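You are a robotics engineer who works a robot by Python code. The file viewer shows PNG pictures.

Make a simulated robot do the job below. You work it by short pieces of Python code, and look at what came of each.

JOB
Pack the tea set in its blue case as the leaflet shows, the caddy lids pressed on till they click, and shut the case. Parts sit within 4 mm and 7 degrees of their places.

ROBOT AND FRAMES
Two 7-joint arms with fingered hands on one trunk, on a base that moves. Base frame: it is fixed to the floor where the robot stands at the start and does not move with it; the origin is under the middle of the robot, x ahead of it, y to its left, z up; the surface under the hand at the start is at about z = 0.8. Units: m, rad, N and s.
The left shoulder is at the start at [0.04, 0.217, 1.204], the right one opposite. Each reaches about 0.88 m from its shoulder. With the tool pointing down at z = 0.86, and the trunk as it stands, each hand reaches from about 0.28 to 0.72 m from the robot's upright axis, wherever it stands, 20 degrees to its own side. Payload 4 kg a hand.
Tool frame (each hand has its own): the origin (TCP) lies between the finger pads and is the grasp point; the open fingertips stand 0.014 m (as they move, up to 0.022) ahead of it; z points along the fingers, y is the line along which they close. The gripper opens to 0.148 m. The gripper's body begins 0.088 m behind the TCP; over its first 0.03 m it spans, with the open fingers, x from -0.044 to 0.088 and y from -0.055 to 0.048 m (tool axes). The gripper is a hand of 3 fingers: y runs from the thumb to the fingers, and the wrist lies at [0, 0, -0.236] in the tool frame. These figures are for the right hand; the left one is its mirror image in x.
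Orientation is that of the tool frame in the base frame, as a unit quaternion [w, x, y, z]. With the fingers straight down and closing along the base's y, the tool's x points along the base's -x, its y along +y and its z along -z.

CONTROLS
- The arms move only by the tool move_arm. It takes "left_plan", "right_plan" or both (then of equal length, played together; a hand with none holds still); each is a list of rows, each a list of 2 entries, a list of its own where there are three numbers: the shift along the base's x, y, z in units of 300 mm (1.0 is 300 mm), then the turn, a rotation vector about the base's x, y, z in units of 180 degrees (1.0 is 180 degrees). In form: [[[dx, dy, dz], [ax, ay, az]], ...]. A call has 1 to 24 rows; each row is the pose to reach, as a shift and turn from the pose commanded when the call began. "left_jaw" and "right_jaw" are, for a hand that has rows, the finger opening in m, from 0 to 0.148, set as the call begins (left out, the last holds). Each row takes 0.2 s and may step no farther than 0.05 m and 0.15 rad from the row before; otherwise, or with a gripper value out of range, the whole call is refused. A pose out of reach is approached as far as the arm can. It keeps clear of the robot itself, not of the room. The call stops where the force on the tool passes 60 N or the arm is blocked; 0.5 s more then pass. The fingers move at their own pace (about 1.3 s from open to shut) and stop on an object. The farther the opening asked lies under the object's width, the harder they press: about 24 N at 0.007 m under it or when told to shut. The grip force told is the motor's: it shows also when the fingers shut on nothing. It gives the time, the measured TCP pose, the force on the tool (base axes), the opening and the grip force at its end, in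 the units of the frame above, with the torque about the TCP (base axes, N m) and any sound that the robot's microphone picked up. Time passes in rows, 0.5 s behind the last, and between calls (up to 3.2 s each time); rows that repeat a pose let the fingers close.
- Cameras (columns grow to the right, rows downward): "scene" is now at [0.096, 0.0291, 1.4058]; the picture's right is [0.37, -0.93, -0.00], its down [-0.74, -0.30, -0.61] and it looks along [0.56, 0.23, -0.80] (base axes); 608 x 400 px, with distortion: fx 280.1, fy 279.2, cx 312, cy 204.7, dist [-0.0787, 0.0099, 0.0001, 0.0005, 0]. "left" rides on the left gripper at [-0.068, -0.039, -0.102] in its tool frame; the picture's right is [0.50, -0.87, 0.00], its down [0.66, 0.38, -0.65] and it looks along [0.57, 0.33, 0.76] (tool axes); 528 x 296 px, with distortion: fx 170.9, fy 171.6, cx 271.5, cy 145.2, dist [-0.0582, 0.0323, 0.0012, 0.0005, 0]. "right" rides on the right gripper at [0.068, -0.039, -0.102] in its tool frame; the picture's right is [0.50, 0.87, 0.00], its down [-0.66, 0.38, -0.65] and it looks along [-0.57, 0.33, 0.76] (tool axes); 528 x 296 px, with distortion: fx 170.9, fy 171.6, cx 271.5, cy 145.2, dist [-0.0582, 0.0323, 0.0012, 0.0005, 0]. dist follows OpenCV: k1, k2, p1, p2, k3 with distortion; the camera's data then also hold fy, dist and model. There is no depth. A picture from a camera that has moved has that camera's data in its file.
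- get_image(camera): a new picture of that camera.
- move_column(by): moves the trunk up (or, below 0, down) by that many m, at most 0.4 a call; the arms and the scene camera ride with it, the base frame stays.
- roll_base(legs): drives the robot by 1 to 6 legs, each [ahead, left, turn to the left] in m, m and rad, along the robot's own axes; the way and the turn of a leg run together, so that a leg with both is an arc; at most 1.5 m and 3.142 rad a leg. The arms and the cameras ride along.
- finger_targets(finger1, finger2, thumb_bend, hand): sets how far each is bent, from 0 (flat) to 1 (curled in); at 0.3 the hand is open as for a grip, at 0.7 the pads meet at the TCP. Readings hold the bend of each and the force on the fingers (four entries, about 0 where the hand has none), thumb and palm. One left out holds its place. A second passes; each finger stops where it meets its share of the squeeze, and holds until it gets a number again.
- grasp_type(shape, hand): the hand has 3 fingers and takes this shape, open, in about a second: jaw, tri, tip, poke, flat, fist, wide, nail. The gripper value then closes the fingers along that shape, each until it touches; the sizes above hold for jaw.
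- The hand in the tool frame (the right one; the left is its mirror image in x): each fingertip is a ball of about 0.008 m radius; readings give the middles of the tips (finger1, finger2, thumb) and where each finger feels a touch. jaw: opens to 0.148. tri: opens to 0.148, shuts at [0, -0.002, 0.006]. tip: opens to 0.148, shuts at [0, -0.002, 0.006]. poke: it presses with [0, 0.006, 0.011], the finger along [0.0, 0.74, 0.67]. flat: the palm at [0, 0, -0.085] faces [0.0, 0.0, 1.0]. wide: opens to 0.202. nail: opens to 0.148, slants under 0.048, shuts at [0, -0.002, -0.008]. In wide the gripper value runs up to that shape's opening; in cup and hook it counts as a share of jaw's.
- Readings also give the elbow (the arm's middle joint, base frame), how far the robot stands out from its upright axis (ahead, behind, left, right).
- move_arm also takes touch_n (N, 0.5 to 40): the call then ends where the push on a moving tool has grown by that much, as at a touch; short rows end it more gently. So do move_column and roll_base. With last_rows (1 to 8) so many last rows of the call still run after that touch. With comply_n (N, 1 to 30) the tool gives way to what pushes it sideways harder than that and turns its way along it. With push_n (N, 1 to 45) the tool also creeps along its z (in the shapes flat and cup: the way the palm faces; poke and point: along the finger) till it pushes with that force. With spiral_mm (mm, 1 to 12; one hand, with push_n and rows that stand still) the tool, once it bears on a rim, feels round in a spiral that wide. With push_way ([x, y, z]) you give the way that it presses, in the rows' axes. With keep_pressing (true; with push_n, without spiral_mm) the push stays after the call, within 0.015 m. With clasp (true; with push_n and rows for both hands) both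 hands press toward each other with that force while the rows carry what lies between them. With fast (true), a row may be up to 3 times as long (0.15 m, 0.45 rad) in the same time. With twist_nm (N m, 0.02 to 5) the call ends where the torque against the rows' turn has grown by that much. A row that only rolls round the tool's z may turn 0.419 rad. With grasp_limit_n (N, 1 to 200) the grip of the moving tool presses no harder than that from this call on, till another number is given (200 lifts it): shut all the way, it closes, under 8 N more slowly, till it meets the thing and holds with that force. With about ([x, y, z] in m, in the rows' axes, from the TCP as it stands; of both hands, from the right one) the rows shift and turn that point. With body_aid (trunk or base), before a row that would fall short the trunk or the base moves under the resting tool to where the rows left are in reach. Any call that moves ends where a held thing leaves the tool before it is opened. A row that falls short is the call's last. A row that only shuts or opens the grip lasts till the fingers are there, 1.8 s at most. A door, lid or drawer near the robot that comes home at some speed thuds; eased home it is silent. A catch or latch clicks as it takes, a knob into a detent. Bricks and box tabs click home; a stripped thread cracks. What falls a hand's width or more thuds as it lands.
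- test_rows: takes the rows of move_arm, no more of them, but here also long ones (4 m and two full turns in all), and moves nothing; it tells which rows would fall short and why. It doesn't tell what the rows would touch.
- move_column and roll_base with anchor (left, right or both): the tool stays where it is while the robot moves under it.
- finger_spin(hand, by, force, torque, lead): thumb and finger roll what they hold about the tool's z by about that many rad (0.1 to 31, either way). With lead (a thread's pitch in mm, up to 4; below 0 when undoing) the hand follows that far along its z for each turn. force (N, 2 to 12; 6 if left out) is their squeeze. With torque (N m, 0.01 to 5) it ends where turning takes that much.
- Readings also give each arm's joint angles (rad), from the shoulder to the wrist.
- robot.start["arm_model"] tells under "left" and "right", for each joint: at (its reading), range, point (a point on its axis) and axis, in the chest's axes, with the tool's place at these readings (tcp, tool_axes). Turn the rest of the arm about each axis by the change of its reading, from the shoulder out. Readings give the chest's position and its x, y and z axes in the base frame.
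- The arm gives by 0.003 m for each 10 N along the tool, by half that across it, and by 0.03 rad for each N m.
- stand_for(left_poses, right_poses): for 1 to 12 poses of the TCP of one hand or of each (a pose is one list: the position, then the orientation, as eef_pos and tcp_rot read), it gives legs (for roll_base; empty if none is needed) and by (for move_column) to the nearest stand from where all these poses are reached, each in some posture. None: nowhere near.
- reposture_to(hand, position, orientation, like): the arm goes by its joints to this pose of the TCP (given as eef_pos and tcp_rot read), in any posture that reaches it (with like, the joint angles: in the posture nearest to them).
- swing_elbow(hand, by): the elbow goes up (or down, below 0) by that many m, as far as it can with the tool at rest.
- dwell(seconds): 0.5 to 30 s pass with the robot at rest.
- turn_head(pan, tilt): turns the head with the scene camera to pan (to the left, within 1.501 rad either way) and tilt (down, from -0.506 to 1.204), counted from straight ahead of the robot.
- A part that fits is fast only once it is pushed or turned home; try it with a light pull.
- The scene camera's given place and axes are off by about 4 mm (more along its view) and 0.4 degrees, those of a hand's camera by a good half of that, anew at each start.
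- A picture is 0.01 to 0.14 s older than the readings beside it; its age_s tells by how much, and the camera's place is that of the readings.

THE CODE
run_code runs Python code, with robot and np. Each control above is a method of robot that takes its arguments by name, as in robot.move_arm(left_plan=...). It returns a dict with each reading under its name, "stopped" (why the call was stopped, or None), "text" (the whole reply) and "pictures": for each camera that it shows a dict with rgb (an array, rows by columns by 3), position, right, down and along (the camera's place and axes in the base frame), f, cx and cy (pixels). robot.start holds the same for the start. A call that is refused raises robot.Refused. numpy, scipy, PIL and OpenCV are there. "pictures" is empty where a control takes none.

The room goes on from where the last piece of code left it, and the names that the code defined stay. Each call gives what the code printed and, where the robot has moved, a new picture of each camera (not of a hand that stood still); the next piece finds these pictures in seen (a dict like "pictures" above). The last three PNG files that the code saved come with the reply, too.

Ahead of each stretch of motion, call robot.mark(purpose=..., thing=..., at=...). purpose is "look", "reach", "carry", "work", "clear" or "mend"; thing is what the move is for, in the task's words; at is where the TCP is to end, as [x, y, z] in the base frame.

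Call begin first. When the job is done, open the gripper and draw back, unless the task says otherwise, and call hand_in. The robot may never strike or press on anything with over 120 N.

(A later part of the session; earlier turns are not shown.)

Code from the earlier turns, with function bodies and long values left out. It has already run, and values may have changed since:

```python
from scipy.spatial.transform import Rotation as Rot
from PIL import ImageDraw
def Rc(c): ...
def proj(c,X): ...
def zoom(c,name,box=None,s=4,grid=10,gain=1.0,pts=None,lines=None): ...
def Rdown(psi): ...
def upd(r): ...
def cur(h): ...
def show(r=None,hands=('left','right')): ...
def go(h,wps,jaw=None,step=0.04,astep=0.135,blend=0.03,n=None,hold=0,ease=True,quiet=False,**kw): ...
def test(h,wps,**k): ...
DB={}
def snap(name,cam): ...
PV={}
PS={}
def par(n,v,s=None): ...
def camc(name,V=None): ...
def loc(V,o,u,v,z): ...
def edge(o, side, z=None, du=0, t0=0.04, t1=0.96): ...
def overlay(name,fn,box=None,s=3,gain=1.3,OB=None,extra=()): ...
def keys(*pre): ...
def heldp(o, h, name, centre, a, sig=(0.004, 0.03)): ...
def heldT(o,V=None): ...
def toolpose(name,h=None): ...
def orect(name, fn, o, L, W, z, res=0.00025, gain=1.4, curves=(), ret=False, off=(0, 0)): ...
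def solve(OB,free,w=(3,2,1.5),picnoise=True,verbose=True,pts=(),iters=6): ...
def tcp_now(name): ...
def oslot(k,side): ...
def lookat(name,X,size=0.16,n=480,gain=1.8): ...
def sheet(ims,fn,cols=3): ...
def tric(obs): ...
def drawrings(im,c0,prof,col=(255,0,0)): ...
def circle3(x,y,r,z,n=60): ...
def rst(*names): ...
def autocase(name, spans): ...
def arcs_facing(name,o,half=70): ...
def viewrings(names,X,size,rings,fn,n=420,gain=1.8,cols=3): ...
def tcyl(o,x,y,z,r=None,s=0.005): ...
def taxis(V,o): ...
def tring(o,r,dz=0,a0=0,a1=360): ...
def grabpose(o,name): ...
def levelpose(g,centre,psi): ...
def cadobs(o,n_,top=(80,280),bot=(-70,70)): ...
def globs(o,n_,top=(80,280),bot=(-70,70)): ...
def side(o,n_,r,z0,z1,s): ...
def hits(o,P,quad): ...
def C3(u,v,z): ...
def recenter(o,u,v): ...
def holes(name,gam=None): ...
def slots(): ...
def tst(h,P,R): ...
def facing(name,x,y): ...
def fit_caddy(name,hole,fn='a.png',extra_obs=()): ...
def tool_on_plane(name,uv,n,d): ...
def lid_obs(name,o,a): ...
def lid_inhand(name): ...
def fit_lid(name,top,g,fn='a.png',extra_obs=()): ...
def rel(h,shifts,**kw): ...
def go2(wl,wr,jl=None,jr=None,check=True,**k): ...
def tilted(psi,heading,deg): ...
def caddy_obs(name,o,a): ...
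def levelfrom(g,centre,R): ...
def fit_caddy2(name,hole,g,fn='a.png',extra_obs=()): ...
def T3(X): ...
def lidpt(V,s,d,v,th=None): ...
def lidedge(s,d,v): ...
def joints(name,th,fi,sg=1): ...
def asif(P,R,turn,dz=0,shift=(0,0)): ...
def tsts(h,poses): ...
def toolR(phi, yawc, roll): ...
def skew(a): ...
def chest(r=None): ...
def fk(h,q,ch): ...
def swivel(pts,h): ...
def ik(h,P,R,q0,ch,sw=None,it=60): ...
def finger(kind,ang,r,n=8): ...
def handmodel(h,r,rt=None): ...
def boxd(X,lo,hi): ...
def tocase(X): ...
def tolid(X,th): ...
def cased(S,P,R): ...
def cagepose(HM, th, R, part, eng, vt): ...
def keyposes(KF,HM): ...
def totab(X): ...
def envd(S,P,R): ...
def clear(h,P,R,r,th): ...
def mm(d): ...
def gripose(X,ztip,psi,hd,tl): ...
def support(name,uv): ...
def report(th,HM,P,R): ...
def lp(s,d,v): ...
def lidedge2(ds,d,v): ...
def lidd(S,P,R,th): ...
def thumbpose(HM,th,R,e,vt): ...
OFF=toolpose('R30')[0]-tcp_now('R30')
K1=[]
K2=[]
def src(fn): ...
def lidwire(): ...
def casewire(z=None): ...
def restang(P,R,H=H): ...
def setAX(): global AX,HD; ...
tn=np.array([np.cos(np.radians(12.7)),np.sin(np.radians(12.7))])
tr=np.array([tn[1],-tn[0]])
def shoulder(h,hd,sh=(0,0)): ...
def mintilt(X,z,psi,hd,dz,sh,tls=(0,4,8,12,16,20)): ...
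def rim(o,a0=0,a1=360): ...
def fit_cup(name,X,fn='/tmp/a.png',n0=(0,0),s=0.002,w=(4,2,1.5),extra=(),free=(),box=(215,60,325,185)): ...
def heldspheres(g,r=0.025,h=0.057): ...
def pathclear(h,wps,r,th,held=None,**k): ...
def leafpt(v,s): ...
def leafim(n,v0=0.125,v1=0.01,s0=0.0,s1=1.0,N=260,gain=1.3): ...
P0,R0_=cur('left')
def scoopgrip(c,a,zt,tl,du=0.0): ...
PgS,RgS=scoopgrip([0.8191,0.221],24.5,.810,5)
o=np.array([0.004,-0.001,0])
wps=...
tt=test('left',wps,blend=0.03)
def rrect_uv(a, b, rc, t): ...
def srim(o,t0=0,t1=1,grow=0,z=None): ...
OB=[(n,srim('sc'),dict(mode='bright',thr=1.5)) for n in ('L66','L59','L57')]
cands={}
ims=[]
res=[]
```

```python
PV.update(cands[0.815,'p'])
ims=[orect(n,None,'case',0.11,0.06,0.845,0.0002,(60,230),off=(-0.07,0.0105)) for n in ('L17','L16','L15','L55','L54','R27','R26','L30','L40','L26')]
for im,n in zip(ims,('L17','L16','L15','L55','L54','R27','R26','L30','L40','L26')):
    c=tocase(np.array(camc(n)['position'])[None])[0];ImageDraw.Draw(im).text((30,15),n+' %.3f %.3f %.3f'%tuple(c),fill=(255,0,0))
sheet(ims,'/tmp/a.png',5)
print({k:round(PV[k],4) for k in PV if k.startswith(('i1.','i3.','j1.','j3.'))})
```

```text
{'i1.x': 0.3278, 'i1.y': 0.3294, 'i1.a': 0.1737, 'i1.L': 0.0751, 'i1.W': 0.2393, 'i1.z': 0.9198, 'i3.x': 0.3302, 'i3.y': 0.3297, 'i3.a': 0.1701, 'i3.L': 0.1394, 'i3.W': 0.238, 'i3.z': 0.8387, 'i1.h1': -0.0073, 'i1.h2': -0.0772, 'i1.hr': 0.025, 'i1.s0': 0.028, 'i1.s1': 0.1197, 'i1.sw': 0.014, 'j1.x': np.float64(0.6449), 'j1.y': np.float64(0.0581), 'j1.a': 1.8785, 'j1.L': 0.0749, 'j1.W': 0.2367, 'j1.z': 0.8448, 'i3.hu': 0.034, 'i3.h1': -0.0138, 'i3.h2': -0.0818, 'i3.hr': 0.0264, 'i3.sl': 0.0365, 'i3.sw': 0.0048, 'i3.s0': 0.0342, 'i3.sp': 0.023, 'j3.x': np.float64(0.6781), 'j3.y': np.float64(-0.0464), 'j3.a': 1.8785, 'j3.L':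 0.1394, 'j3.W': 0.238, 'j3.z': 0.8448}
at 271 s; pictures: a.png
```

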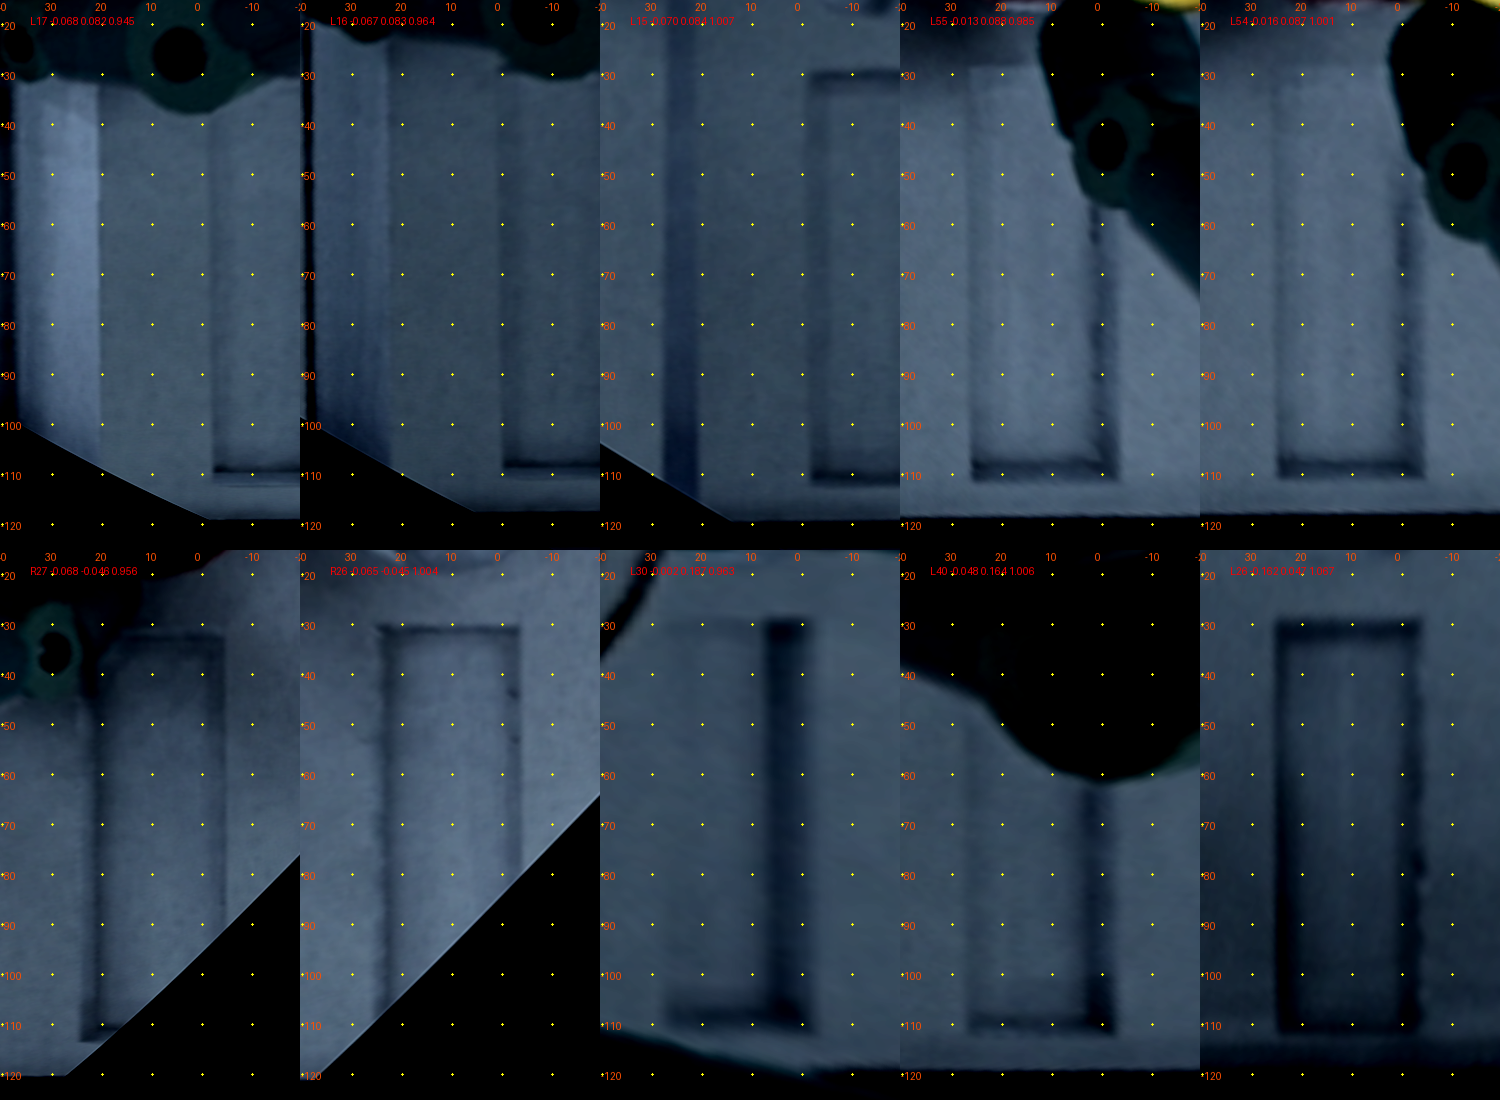

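```python
par('wall.u',0.324,0.01)
def walledge(v0,v1): return lambda V,t: loc(V,'tab',V['wall.u']+0*t,v0+(v1-v0)*t,0.799)
for n,vs in (('L66',(-0.1,0.0)),('L63',(-0.38,-0.2)),('L60',(-0.3,-0.1)),('L59',(-0.35,0.0))):
    PV['wall.u']=0.324;solve([(n,walledge(*vs),dict(thr=3))],['wall.u'],w=(6,3),picnoise=False)
c=np.array([PV['sc.x'],PV['sc.y']]);a=np.degrees(PV['sc.a']);print(c,a)
for tl in (0,1.5,3):
    for du in (0,-0.003):
        Pq,Rq=scoopgrip(c,a,.811,tl,du);print(tl,du,tst('left',Pq,Rq),mm(clear('left',Pq,Rq,0.036,11.5)))
print(mm(clear('left',*cur('left'),0.039,11.5)))
```

```text
median |res| px: {'L66': 0.04} lost [] pts []
wall.u=321.0(0.0)
median |res| px: {'L63': 0.08} lost [] pts []
wall.u=323.9(0.1)
median |res| px: {'L60': 0.3} lost [] pts []
wall.u=325.8(0.2)
median |res| px: {'L59': 0.22} lost [] pts []
wall.u=325.3(0.2)
[0.8182 0.2209] 27.102181763091913
0 0 every row is in reach {'lid': 18, 'case': 23, 'wall': 4, 'leaf': 10, 'tab': 4}
0 -0.003 every row is in reach {'lid': 15, 'case': 20, 'wall': 7, 'leaf': 11, 'tab': 4}
1.5 0 every row is in reach {'lid': 17, 'case': 21, 'wall': 7, 'leaf': 11, 'tab': 3}
1.5 -0.003 every row is in reach {'lid': 14, 'case': 18, 'wall': 10, 'leaf': 12, 'tab': 3}
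3 0 every row is in reach {'lid': 16, 'case': 19, 'wall': 10, 'leaf': 12, 'tab': 2}
3 -0.003 every row is in reach {'lid': 13, 'case': 17, 'wall': 13, 'leaf': 12, 'tab': 2}
{'lid': 12, 'case': 34, 'wall': 12, 'leaf': 13, 'tab': 37}
at 271 s; pictures: scene
```

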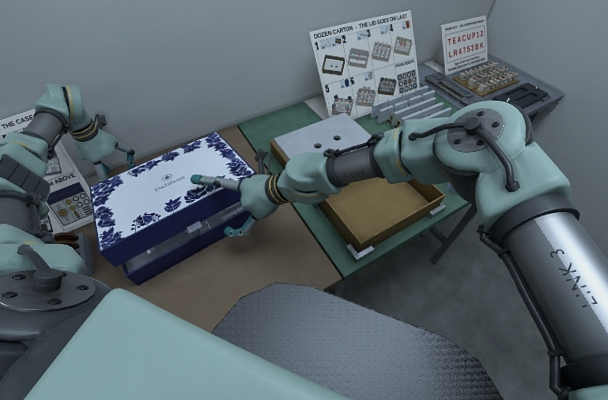

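```python
PgS,RgS=scoopgrip(c,a,.8112,1.5,-0.0015)
robot.mark(purpose='reach',thing='scoop',at=[float(x) for x in PgS])
r=go('left',[(PgS+[0,0,0.02],RgS),(PgS,RgS)],step=0.012,blend=0.008)
print(PgS)
snap('L67','left');DB['L67']['open']=False;DB['L67']['masks']=[]
par('sc.z',0.8155,0.002)
solve([('L67',srim('sc'),dict(mode='bright',thr=1.5)),('L66',srim('sc'),dict(mode='bright',thr=1.5))],keys('sc','scp'),w=(4,2,1.5))
overlay('L67','/tmp/a.png',(220,70,330,190),8,2.0)
print(tcp_now('L67'))
```

```text
t 272.3 stopped: None base [0.0479, -0.0978, -0.693] chest [0.0539, -0.101, 1.2032]
  left [0.8133, 0.2261, 0.8165] yaw 117.1 z [ 0.02   0.009 -1.   ] F [0.1, -0.5, 0.4] M [0.0, -0.02, 0.01] gap 0.0612 gf 0.0 bend [0.54, 0.53, 0.54] ff [0.0, 0.0, 0.0, 0.0, 0.1, 0.0]
    tips [[-0.0329, 0.0191, 0.0059], [0.0346, 0.0191, 0.0064], [-0.0003, -0.0394, 0.0064]] q [0.754, 1.141, -0.557, 0.614, -2.482, 1.721, -1.595]
   ['right_touch: [[0.0576, 0.0281, -0.0388], -, -]', "left joints allow a turn about the tool's z of: [1.396, -4.712]", 'stops so far: 1']
[0.8136 0.2264 0.8172]
median |res| px: {'L66': 0.07, 'L67': 0.07} lost [] pts []
sc.x=818.9(1.1)  sc.y=220.7(0.5)  sc.a=27.01(0.19)  sc.z=815.0(1.7)  scp.hl=38.5(0.6)  scp.hw=12.1(0.2)  scp.rc=0.60(0.03)
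[0.8136 0.2269 0.8169]
at 272 s; pictures: scene, left, a.png
```

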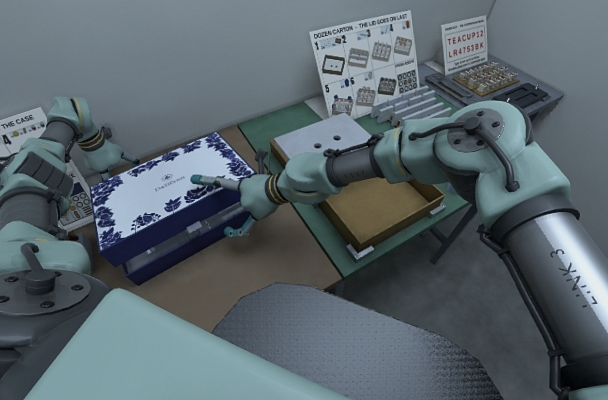

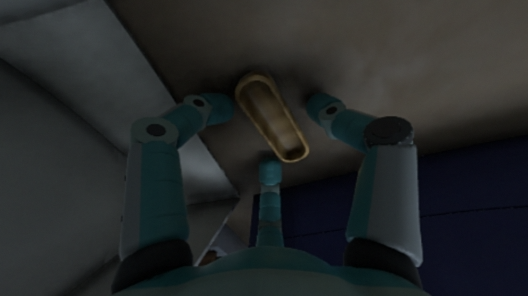

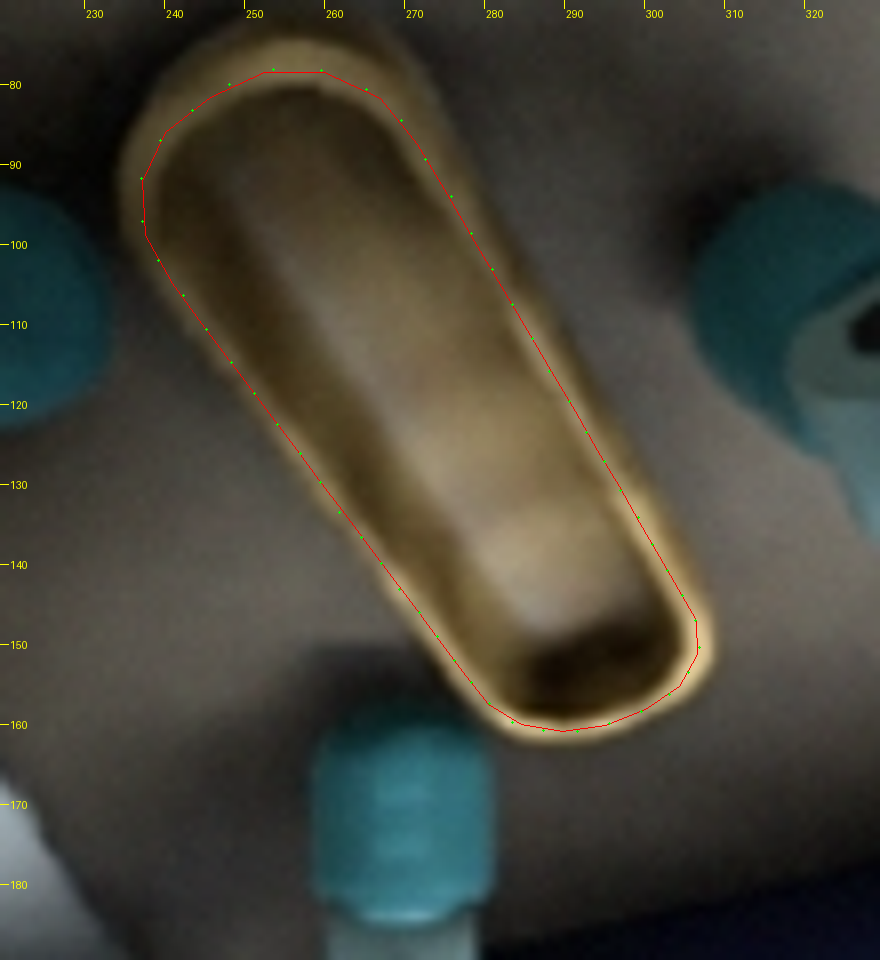

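```python
go('left',[(None,None)],jaw=0,n=1,grasp_limit_n=6)
snap('L68','left');DB['L68']['open']=False;DB['L68']['masks']=[]
def scp_fix():
    for k,v,s in (('scp.hl',0.0385,0.0003),('scp.hw',0.0121,0.0002),('scp.rc',0.0105,0.0005)): par(k,v,s)
def hrim(o,name,grow=0,dz=0):
    def f(V,t):
        u,v=rrect_uv(V['scp.hl']+grow,V['scp.hw']+grow,V['scp.rc']+grow,t);p,R=heldT(o,V);P,Rt=toolpose(name)[:2]
        Rt=Rt.as_matrix() if isinstance(Rt,Rot) else Rt
        return P+(p+np.c_[u,v,dz+0*u]@R.T)@Rt.T
    return f
def held_world(o,name):
    p,R=heldT(o);P,Rt=toolpose(name)[:2];Rt=Rt.as_matrix() if isinstance(Rt,Rot) else Rt
    Rw=Rot.from_matrix(Rt@R);return P+Rt@p,np.round(Rw.as_euler('ZYX',degrees=True),2)
scp_fix();heldp('hs','left','L68',[PV['sc.x'],PV['sc.y'],0.815],PV['sc.a'],sig=(0.002,0.05))
solve([('L68',hrim('hs','L68'),dict(mode='bright',thr=1.5))],keys('hs','scp'),w=(4,2,1.5),picnoise=False)
overlay('L68','/tmp/a.png',(220,65,330,190),8,2.0);print(held_world('hs','L68'),heldT('hs')[0])
```

```text
t 274.0 stopped: None base [0.0479, -0.0978, -0.693] chest [0.054, -0.101, 1.2032]
  left [0.8134, 0.2266, 0.8164] yaw 117.1 z [ 0.02   0.009 -1.   ] F [-0.1, 1.6, -1.2] M [-0.03, 0.01, 0.02] gap 0.0341 gf 6.2 bend [0.62, 0.62, 0.61] ff [3.4, 3.3, 0.0, 0.1, 6.5, 0.1]
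    tips [[-0.0194, 0.0143, 0.0053], [0.0194, 0.014, 0.0054], [0.0003, -0.0251, 0.0059]] q [0.756, 1.141, -0.557, 0.613, -2.482, 1.719, -1.597]
   ['left_mean force: [-0.01, 0.22, 0.28]', 'left_touch: [[-0.0196, 0.0079, 0.0045], [0.0187, 0.0082, 0.0047], [0.0001, -0.0196, 0.0063]]', 'right_mean force: [-1.26, -0.36, -0.98]', 'right_touch: [[0.0571, 0.028, -0.0379], -, -]', "left joints allow a turn about the tool's z of: [1.396, -4.712]", 'stops so far: 1']
median |res| px: {'L68': 0.14} lost [] pts []
scp.hl=38.5(0.3)  scp.hw=12.1(0.2)  scp.rc=0.59(0.02)  hs.p0=-1.4(0.6)  hs.r0=-0.00(1.85)  hs.p1=-5.9(0.4)  hs.r1=0.78(1.20)  hs.p2=1.8(1.2)  hs.r2=-0.30(0.50)
(array([0.8181, 0.2226, 0.8148]), array([26.71,  0.78, -0.  ])) [-0.0014 -0.0059  0.0018]
at 274 s; pictures: scene, left, a.png
```

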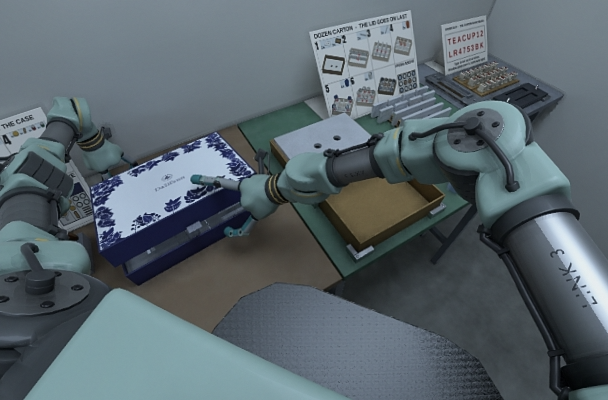

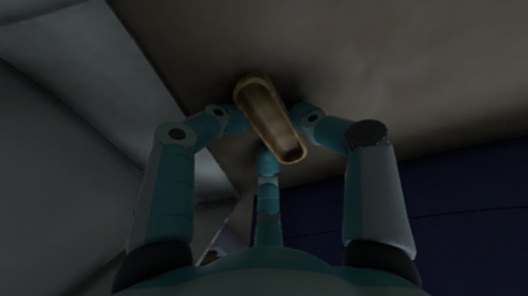

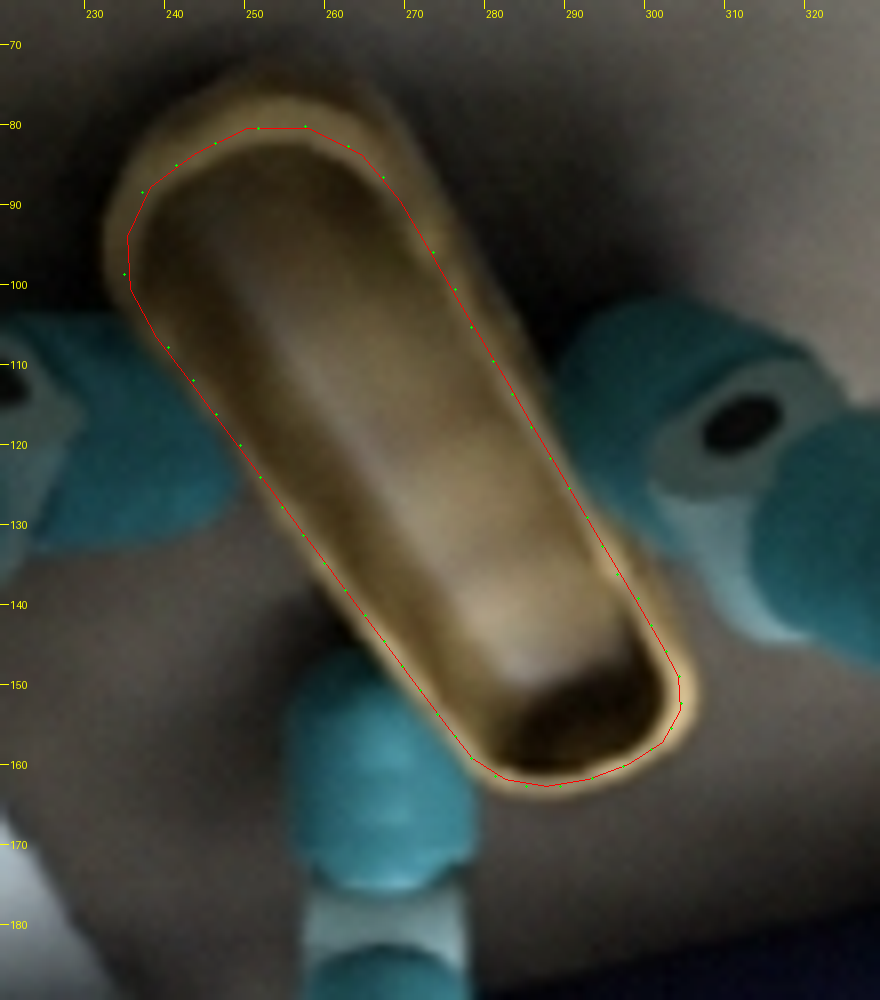

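```python
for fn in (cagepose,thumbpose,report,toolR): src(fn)
print('OFF',OFF)
for nm,KK in (('K1',K1),('K2',K2)):
    for k in KK: print(nm,np.round(k[0],4),np.round(k[1].as_matrix()[:,2],3),np.round(k[1].as_matrix()[:,1],3),k[2:] )
setAX()
for hd in (-15,-8,0,6):
    for dz in (0,0.085):
        s=''
        for k in (K1[0],K1[len(K1)//2],K1[-1],K2[0]):
            tx=tst('right',*asif(k[0],k[1],hd-HD,dz));s+=' | '+('ok' if 'every row' in tx else tx[tx.find('(')+8:tx.find('(')+75])
        print(hd,dz,s)
```

```text
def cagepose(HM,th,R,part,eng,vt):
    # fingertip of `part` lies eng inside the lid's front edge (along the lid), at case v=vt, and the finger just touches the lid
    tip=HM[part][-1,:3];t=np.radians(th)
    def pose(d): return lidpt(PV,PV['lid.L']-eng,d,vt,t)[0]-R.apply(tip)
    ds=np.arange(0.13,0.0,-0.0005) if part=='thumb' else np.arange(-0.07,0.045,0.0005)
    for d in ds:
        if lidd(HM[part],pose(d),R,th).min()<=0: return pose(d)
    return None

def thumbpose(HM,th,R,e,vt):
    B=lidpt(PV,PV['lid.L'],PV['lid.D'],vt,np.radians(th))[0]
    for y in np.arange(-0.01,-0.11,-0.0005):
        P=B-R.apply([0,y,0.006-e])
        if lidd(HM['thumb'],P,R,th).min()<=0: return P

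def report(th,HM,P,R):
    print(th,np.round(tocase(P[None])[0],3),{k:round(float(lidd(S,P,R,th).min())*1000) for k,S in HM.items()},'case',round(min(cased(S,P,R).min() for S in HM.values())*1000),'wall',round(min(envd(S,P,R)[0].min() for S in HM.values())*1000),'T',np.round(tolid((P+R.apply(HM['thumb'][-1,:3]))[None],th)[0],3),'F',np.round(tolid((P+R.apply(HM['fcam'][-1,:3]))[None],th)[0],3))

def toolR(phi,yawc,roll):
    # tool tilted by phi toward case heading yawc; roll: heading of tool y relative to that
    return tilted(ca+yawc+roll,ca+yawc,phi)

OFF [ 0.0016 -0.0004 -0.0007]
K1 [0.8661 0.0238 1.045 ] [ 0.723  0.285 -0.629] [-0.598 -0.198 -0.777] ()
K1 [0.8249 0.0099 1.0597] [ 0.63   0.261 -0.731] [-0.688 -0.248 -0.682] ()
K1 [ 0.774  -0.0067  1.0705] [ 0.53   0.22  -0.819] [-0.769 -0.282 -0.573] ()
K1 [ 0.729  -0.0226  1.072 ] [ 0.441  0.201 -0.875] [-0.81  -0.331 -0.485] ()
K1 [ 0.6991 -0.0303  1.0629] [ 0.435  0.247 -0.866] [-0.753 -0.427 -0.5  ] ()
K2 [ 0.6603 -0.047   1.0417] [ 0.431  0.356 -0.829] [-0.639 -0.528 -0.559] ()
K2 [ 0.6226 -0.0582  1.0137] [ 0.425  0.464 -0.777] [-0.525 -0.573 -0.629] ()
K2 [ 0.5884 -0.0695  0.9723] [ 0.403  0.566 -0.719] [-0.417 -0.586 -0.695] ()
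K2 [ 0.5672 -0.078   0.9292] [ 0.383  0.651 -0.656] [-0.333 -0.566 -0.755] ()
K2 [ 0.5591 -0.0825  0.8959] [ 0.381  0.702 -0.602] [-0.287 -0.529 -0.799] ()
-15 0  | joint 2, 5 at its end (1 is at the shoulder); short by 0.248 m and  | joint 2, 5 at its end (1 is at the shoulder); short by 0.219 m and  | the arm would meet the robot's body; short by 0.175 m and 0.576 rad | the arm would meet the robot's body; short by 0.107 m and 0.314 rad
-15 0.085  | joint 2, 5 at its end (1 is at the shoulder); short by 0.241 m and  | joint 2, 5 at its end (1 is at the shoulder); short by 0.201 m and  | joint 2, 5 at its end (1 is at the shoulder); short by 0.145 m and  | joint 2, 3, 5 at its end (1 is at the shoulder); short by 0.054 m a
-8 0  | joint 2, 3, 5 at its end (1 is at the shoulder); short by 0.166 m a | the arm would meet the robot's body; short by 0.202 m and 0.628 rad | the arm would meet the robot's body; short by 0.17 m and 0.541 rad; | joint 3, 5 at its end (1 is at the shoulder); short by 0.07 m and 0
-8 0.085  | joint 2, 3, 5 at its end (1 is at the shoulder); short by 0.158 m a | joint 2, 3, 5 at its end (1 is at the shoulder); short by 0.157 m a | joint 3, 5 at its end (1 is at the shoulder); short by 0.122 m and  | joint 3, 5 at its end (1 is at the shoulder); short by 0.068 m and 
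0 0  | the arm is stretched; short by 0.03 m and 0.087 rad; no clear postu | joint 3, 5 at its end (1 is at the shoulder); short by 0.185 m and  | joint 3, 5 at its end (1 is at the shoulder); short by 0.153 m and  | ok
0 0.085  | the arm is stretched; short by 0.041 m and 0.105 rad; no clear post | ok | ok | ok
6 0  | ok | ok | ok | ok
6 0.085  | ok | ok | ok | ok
at 274 s; pictures: scene
```

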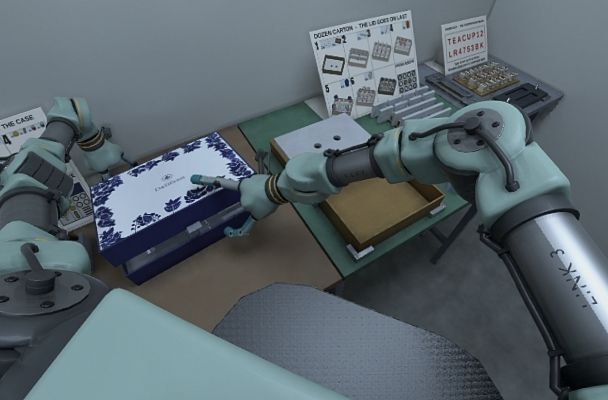

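```python
Ph,Rh=cur('right')
def seqtest(hd,fwd,s,dz,KK):
    sh=fwd*tn+s*tr;poses=[]
    for f in (0.25,0.5,0.75,1): poses.append(asif(Ph,Rh,(hd-HD)*f,0,(0,0)))
    poses.append(asif(Ph,Rh,hd-HD,dz,sh))
    poses+=[asif(k[0],k[1],hd-HD,dz,sh) for k in KK]
    return tsts('right',poses)
KK=list(K2[::-1][1:])+list(K1[::-1])
for hd,fwd,s in ((0,0.02,0),(2,0.024,0),(4,0.03,0),(4,0.03,0.03),(8,0.04,0.03),(8,0.04,0.06),(6,0,0),(12,0.05,0.08)):
    sh=fwd*tn+s*tr
    for dz in (0,0.085):
        d=np.linalg.norm(C3(0.082,-0.133,0)[:2]-shoulder('left',hd,sh))
        print(hd,fwd,s,dz,'far hole %.3f'%d,seqtest(hd,fwd,s,dz,KK)[:150])
```

```text
0 0.02 0 0 far hole 0.681 every row is in reach
0 0.02 0 0.085 far hole 0.681 right hand would fall short: row 14 (row 14: the arm is stretched; short by 0.007 m and 0.017 rad; the last pose is in reach with the trunk moved by -
2 0.024 0 0 far hole 0.685 every row is in reach
2 0.024 0 0.085 far hole 0.685 every row is in reach
4 0.03 0 0 far hole 0.688 every row is in reach
4 0.03 0 0.085 far hole 0.688 every row is in reach
4 0.03 0.03 0 far hole 0.674 every row is in reach
4 0.03 0.03 0.085 far hole 0.674 every row is in reach
8 0.04 0.03 0 far hole 0.681 every row is in reach
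8 0.04 0.03 0.085 far hole 0.681 every row is in reach
8 0.04 0.06 0 far hole 0.668 right hand would fall short: row 5 (row 5: joint 5 at its end (1 is at the shoulder); short by 0.012 m and 0.0 rad; another posture of the arm reaches
8 0.04 0.06 0.085 far hole 0.668 right hand would fall short: row 5, 6, 7, 8, 9, 10, 11, 12, 13, 14 (row 5: joint 5 at its end (1 is at the shoulder); short by 0.017 m and 0.0 rad; an
6 0 0 0 far hole 0.722 every row is in reach
6 0 0 0.085 far hole 0.722 every row is in reach
12 0.05 0.08 0 far hole 0.666 right hand would fall short: row 5, 6, 7, 8 (row 5: joint 5 at its end (1 is at the shoulder); short by 0.044 m and 0.0 rad; another posture of the ar
12 0.05 0.08 0.085 far hole 0.666 right hand would fall short: row 5, 6, 7, 8, 9, 10, 11, 12, 13, 14 (row 5: joint 5 at its end (1 is at the shoulder); short by 0.059 m and 0.0 rad; an
at 274 s; pictures: scene
```

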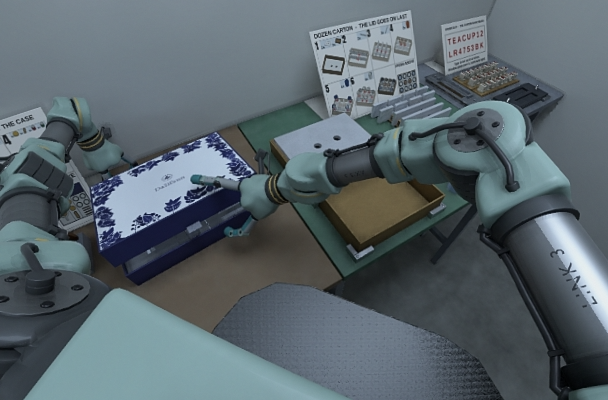

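```python
P0,R0_=cur('left')
HS=np.array([(x,-0.006,0.008,0.015) for x in (-0.028,0,0.028)])
WAIT=np.array([0.53,0.30,0.99]);Rw=Rdown(108)
wps=[(P0+[0.001,-0.002,0.165],R0_),(np.array([0.70,0.205,1.00]),Rw),(WAIT,Rw)]
print(pathclear('left',wps,0.025,11.5,HS,blend=0.03));tt=test('left',wps,blend=0.03)
print([mm(clear('left',WAIT,Rw,0.025,th))['lid'] for th in (12,30,50,70,100)])
print(tsts('left',[asif(WAIT,Rw,43*f,0,(0,0)) for f in (0,.25,.5,.75,1)]))
if 'every row' in tt['text']:
    robot.mark(purpose='carry',thing='scoop',at=[float(x) for x in WAIT])
    r=go('left',wps,blend=0.03)
```

```text
{'lid': 11, 'case': 26, 'wall': 8, 'leaf': 11, 'tab': 11, 'hlid': 33, 'hcase': 44, 'hwall': 57, 'hleaf': 47}
13 rows: every row is in reach
left fingertips at the last pose, as now bent (base frame): [[0.544, 0.319, 0.986], [0.508, 0.308, 0.986], [0.538, 0.276, 0.985]]
[78, 40, 38, 47, 132]
every row is in reach
t 277.8 stopped: None base [0.0479, -0.0978, -0.693] chest [0.0525, -0.0993, 1.201]
  left [0.5307, 0.3007, 0.9902] yaw 107.9 z [ 0.002  0.002 -1.   ] F [0.7, -0.3, -0.8] M [0.01, -0.01, 0.0] gap 0.0336 gf 6.3 bend [0.63, 0.62, 0.61] ff [4.4, 3.8, 0.0, 0.1, 8.1, 0.0]
    tips [[-0.0172, 0.0118, 0.004], [0.0196, 0.0121, 0.0049], [0.0003, -0.0251, 0.0059]] q [1.059, 2.262, -1.372, 2.005, -1.794, 1.485, -1.248]
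   ['left_touch: [[-0.0181, 0.0067, 0.0054], [0.0198, 0.0069, 0.0081], [0.0004, -0.0198, 0.0057]]', 'right_touch: [[0.0575, 0.0283, -0.038], -, -]', "left joints allow a turn about the tool's z of: [1.745, -4.887]", 'stops so far: 1']
at 278 s; pictures: scene, left
```

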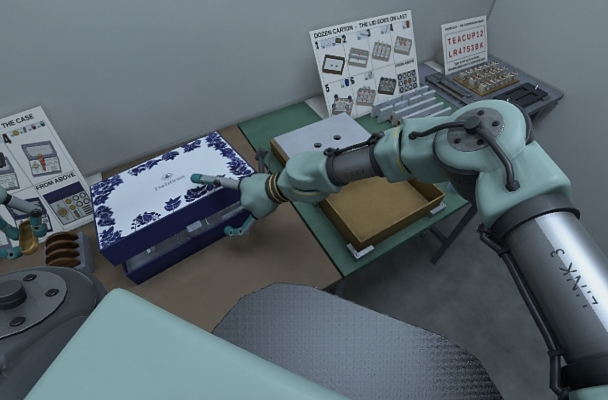

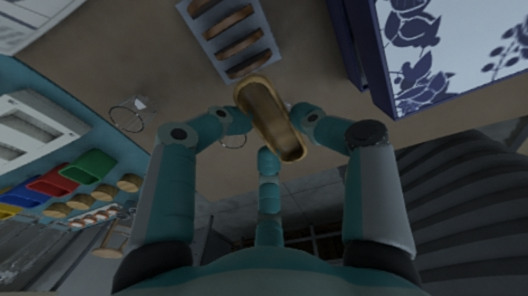

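```python
snap('L69','left');DB['L69']['open']=False;DB['L69']['masks']=[]
def refit_scoop(name,fn='/tmp/a.png',extra=(),free=()):
    for k in keys('hs'): PS[k]=(PV[k],0.001 if '.p' in k else 0.04)
    scp_fix();solve([(name,hrim('hs',name),dict(mode='bright',thr=1.5))]+list(extra),keys('hs','scp')+list(free),w=(3,2,1.5),picnoise=False)
    overlay(name,fn,(220,60,330,190),8,1.6);print(held_world('hs',name),heldT('hs')[0])
refit_scoop('L69')
robot.mark(purpose='work',thing='lid of the blue case',at=[float(x) for x in K1[0][0]])
r=upd(robot.roll_base(legs=[[0.0,0.0,float(np.radians(27))],[0.029,-0.005,float(np.radians(3-HD-27))]],anchor='both'));show(r)
```

```text
median |res| px: {'L69': 0.16} lost [] pts []
scp.hl=38.5(0.3)  scp.hw=12.2(0.1)  scp.rc=0.60(0.02)  hs.p0=-1.5(0.4)  hs.r0=1.24(1.66)  hs.p1=-6.4(0.3)  hs.r1=0.97(0.99)  hs.p2=1.9(0.8)  hs.r2=-0.11(0.39)
(array([0.5344, 0.296 , 0.9883]), array([17.85,  2.03,  1.36])) [-0.0015 -0.0064  0.0019]
t 284.7 stopped: None base [0.0777, -0.1099, 0.047] chest [0.0822, -0.1064, 1.2015]
  left [0.5308, 0.3011, 0.99] yaw 108.3 z [-0.     0.002 -1.   ] F [-0.1, -1.0, 0.4] M [0.01, -0.02, 0.0] gap 0.0336 gf 5.3 bend [0.63, 0.62, 0.61] ff [4.4, 3.8, 0.0, 0.1, 8.1, 0.0]
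    tips [[-0.0172, 0.0118, 0.004], [0.0196, 0.0121, 0.0049], [0.0003, -0.0251, 0.0059]] q [1.22, 1.044, -0.974, 1.758, -2.618, 2.414, -1.581]
  right [0.5618, -0.0713, 0.8949] yaw -121.2 z [ 0.394  0.699 -0.597] F [-1.0, 0.4, -0.8] M [0.06, -0.01, -0.04] gap 0.1177 gf 1.0 bend [0.48, 0.47, 0.27] ff [1.1, 0.0, 0.0, 0.1, 0.0, 0.1]
    tips [[0.0392, 0.0285, 0.0063], [-0.0442, 0.0266, 0.006], [0.0002, -0.099, -0.0021]] q [1.286, 0.649, -1.789, 2.082, -2.876, 0.709, 0.773]
   ['left_touch: [[-0.0181, 0.0076, 0.0049], [0.0202, 0.0071, 0.0074], [0.0002, -0.0204, 0.006]]', 'right_touch: [[0.0572, 0.0269, -0.0383], -, -]', 'stops so far: 1']
at 285 s; pictures: scene, a.png
```

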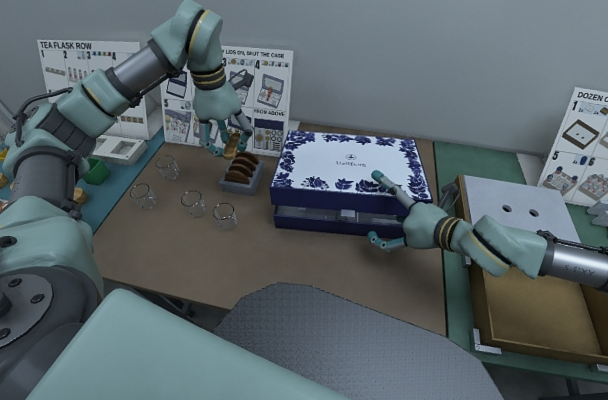

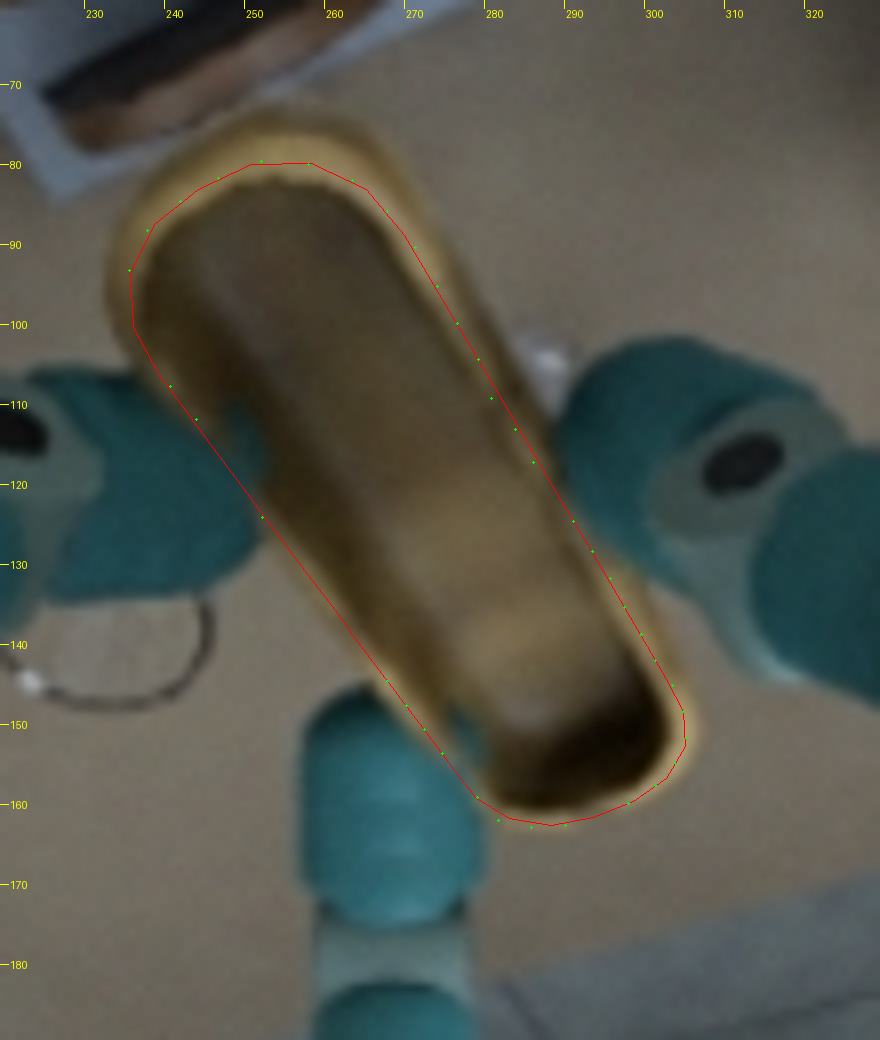

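```python
setAX()
for n,c_ in (('L70','left'),('S43','scene'),('R36','right')):
    snap(n,c_);DB[n]['open']=False;DB[n]['masks']=[]
PV['lid.a']=np.radians(10.5)
overlay('S43','/tmp/a.png',(255,115,455,255),6,1.4,OB=[],extra=lidwire()+casewire())
overlay('R36','/tmp/b.png',(100,0,460,200),3.5,1.8,OB=[],extra=lidwire()+casewire())
overlay('L70','/tmp/c.png',(300,0,528,150),5,1.8,OB=[],extra=lidwire()+casewire())
print(tsts('right',KK))
```

```text
every row is in reach
at 285 s; pictures: scene, a.png, b.png, c.png
```

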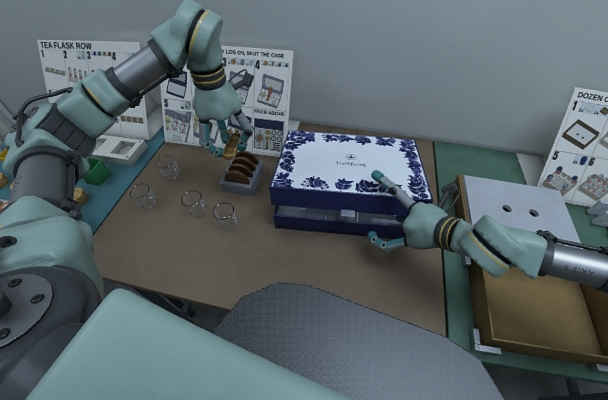

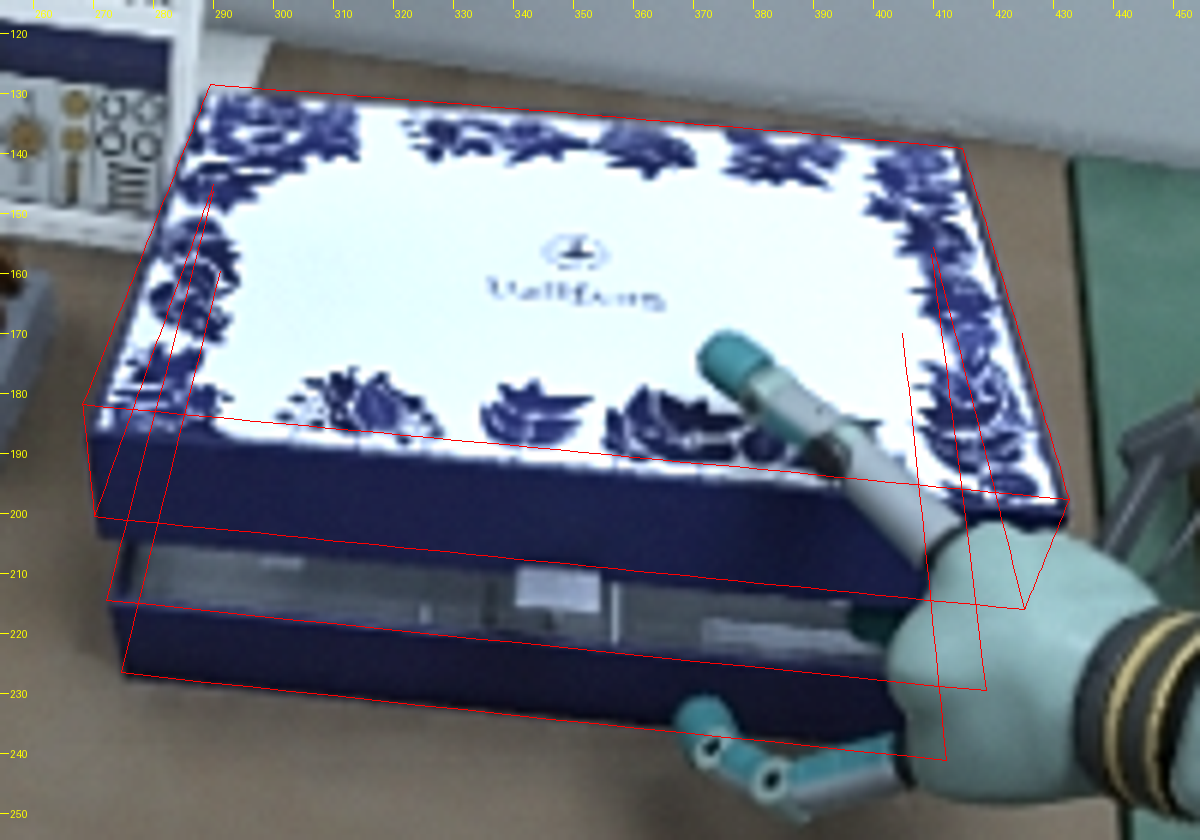

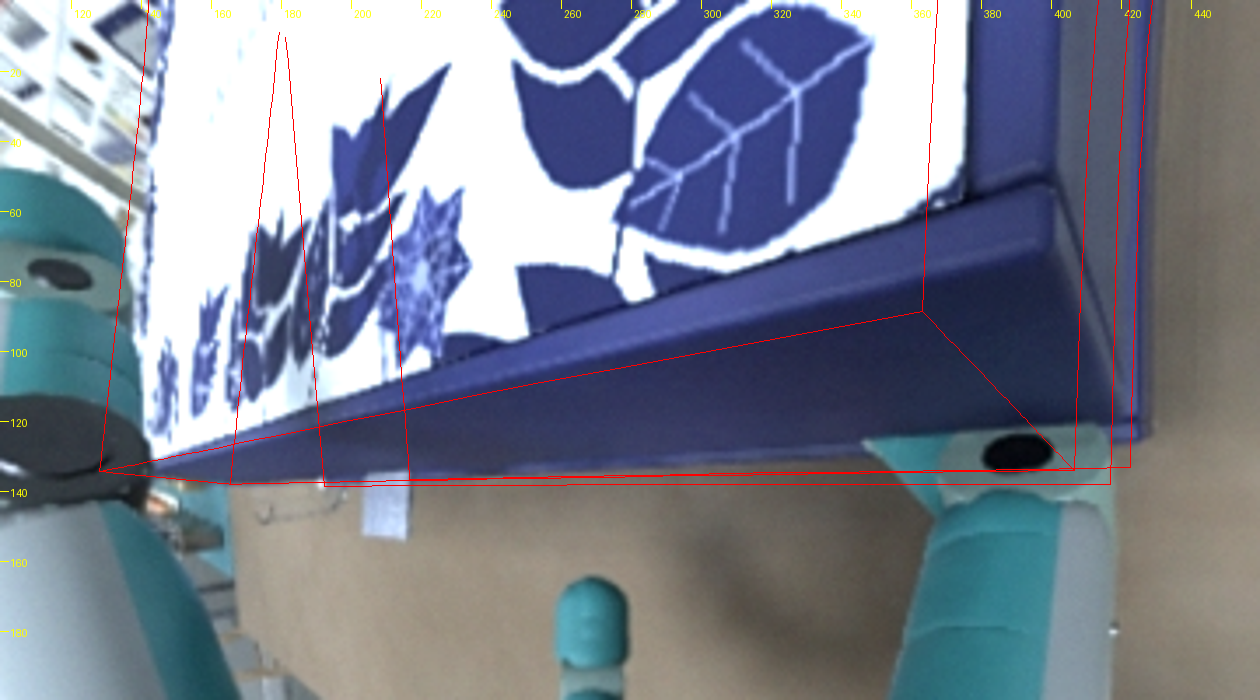

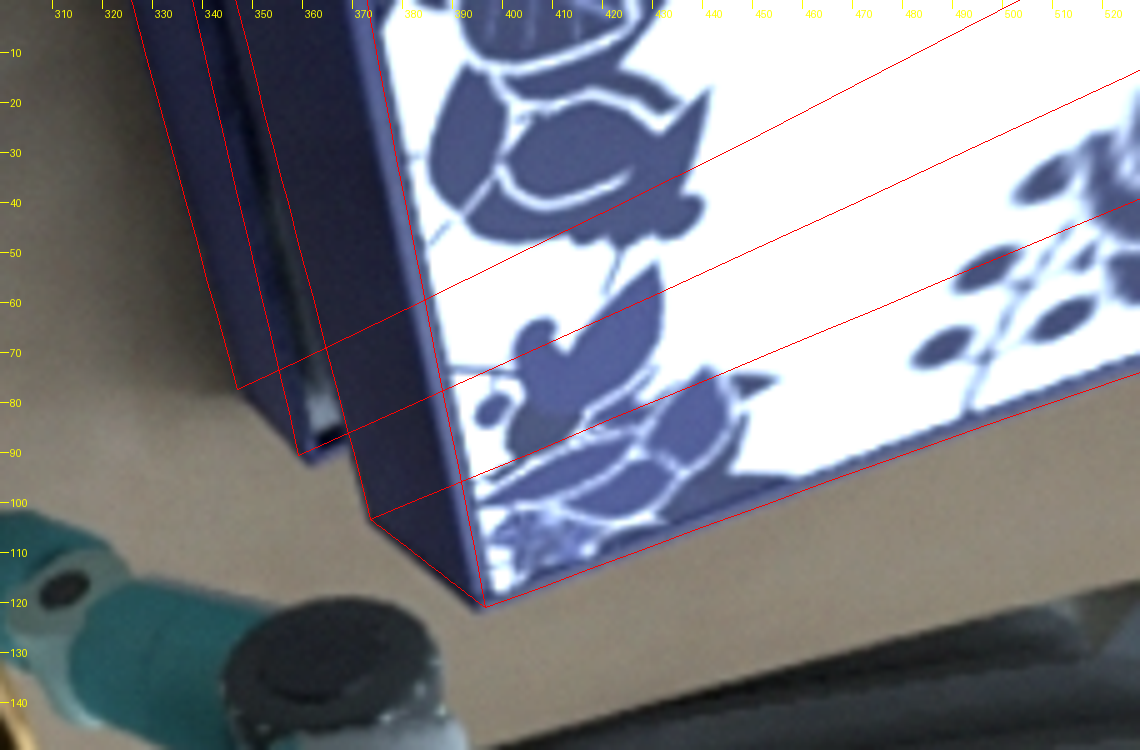

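```python
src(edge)
old=(PV['case.x'],PV['case.y'],PV['case.a'])
for k,s in (('case.x',0.004),('case.y',0.004),('case.a',0.015)): PS[k]=(PV[k],s)
par('lid.a',np.radians(9.7),0.03);par('lid.D',0.052,0.002)
rst('L70','S43','R36')
pts=[('R36',lambda V:lidpt(V,V['lid.L'],V['lid.D'],-V['case.W']/2),np.array([398.5,68.0]),3.0),
     ('L70',lambda V:lidpt(V,V['lid.L'],V['lid.D'],V['case.W']/2),np.array([394.5,121.3]),1.0),
     ('L70',lambda V:loc(V,'case',-V['case.L']/2,V['case.W']/2,V['case.z']),np.array([361.5,92.3]),1.0)]
OB=[('S43',edge('case','u-',z=0.7995,t0=0.35,t1=0.95),dict(thr=5)),('L70',edge('case','v+',z=0.7995,t0=0.03,t1=0.4),dict(thr=5)),
    ('L70',lidedge(1,1,(0.95,0.3)),dict(thr=5)),('S43',lidedge(1,0,(0.95,0.2)),dict(thr=5)),
    ('R36',lidedge((0.35,0.85),0,-1),dict(thr=5)),('S43',lidedge((0.1,0.9),1,-1),dict(thr=5))]
solve(OB,['case.x','case.y','case.a','lid.a','lid.D'],w=(6,3,2),pts=pts)
overlay('S43','/tmp/a.png',(255,115,455,255),6,1.4,extra=lidwire()+casewire())
overlay('R36','/tmp/b.png',(100,0,460,200),3.5,1.8,extra=lidwire()+casewire())
overlay('L70','/tmp/c.png',(300,0,528,150),5,1.8,extra=lidwire()+casewire())
print(old)
```

```text
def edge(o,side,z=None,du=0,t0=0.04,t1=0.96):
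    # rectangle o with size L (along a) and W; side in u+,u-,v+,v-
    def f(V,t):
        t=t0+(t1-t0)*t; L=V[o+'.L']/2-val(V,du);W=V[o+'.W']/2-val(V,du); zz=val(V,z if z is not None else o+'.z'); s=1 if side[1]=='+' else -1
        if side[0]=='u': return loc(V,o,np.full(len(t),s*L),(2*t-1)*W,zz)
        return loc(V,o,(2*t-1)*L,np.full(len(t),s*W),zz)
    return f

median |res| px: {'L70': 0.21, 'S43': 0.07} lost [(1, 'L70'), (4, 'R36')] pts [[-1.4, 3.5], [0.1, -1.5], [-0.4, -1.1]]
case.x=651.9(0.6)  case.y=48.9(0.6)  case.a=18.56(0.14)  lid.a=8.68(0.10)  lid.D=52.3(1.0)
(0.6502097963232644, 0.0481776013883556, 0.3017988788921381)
at 285 s; pictures: a.png, b.png, c.png
```

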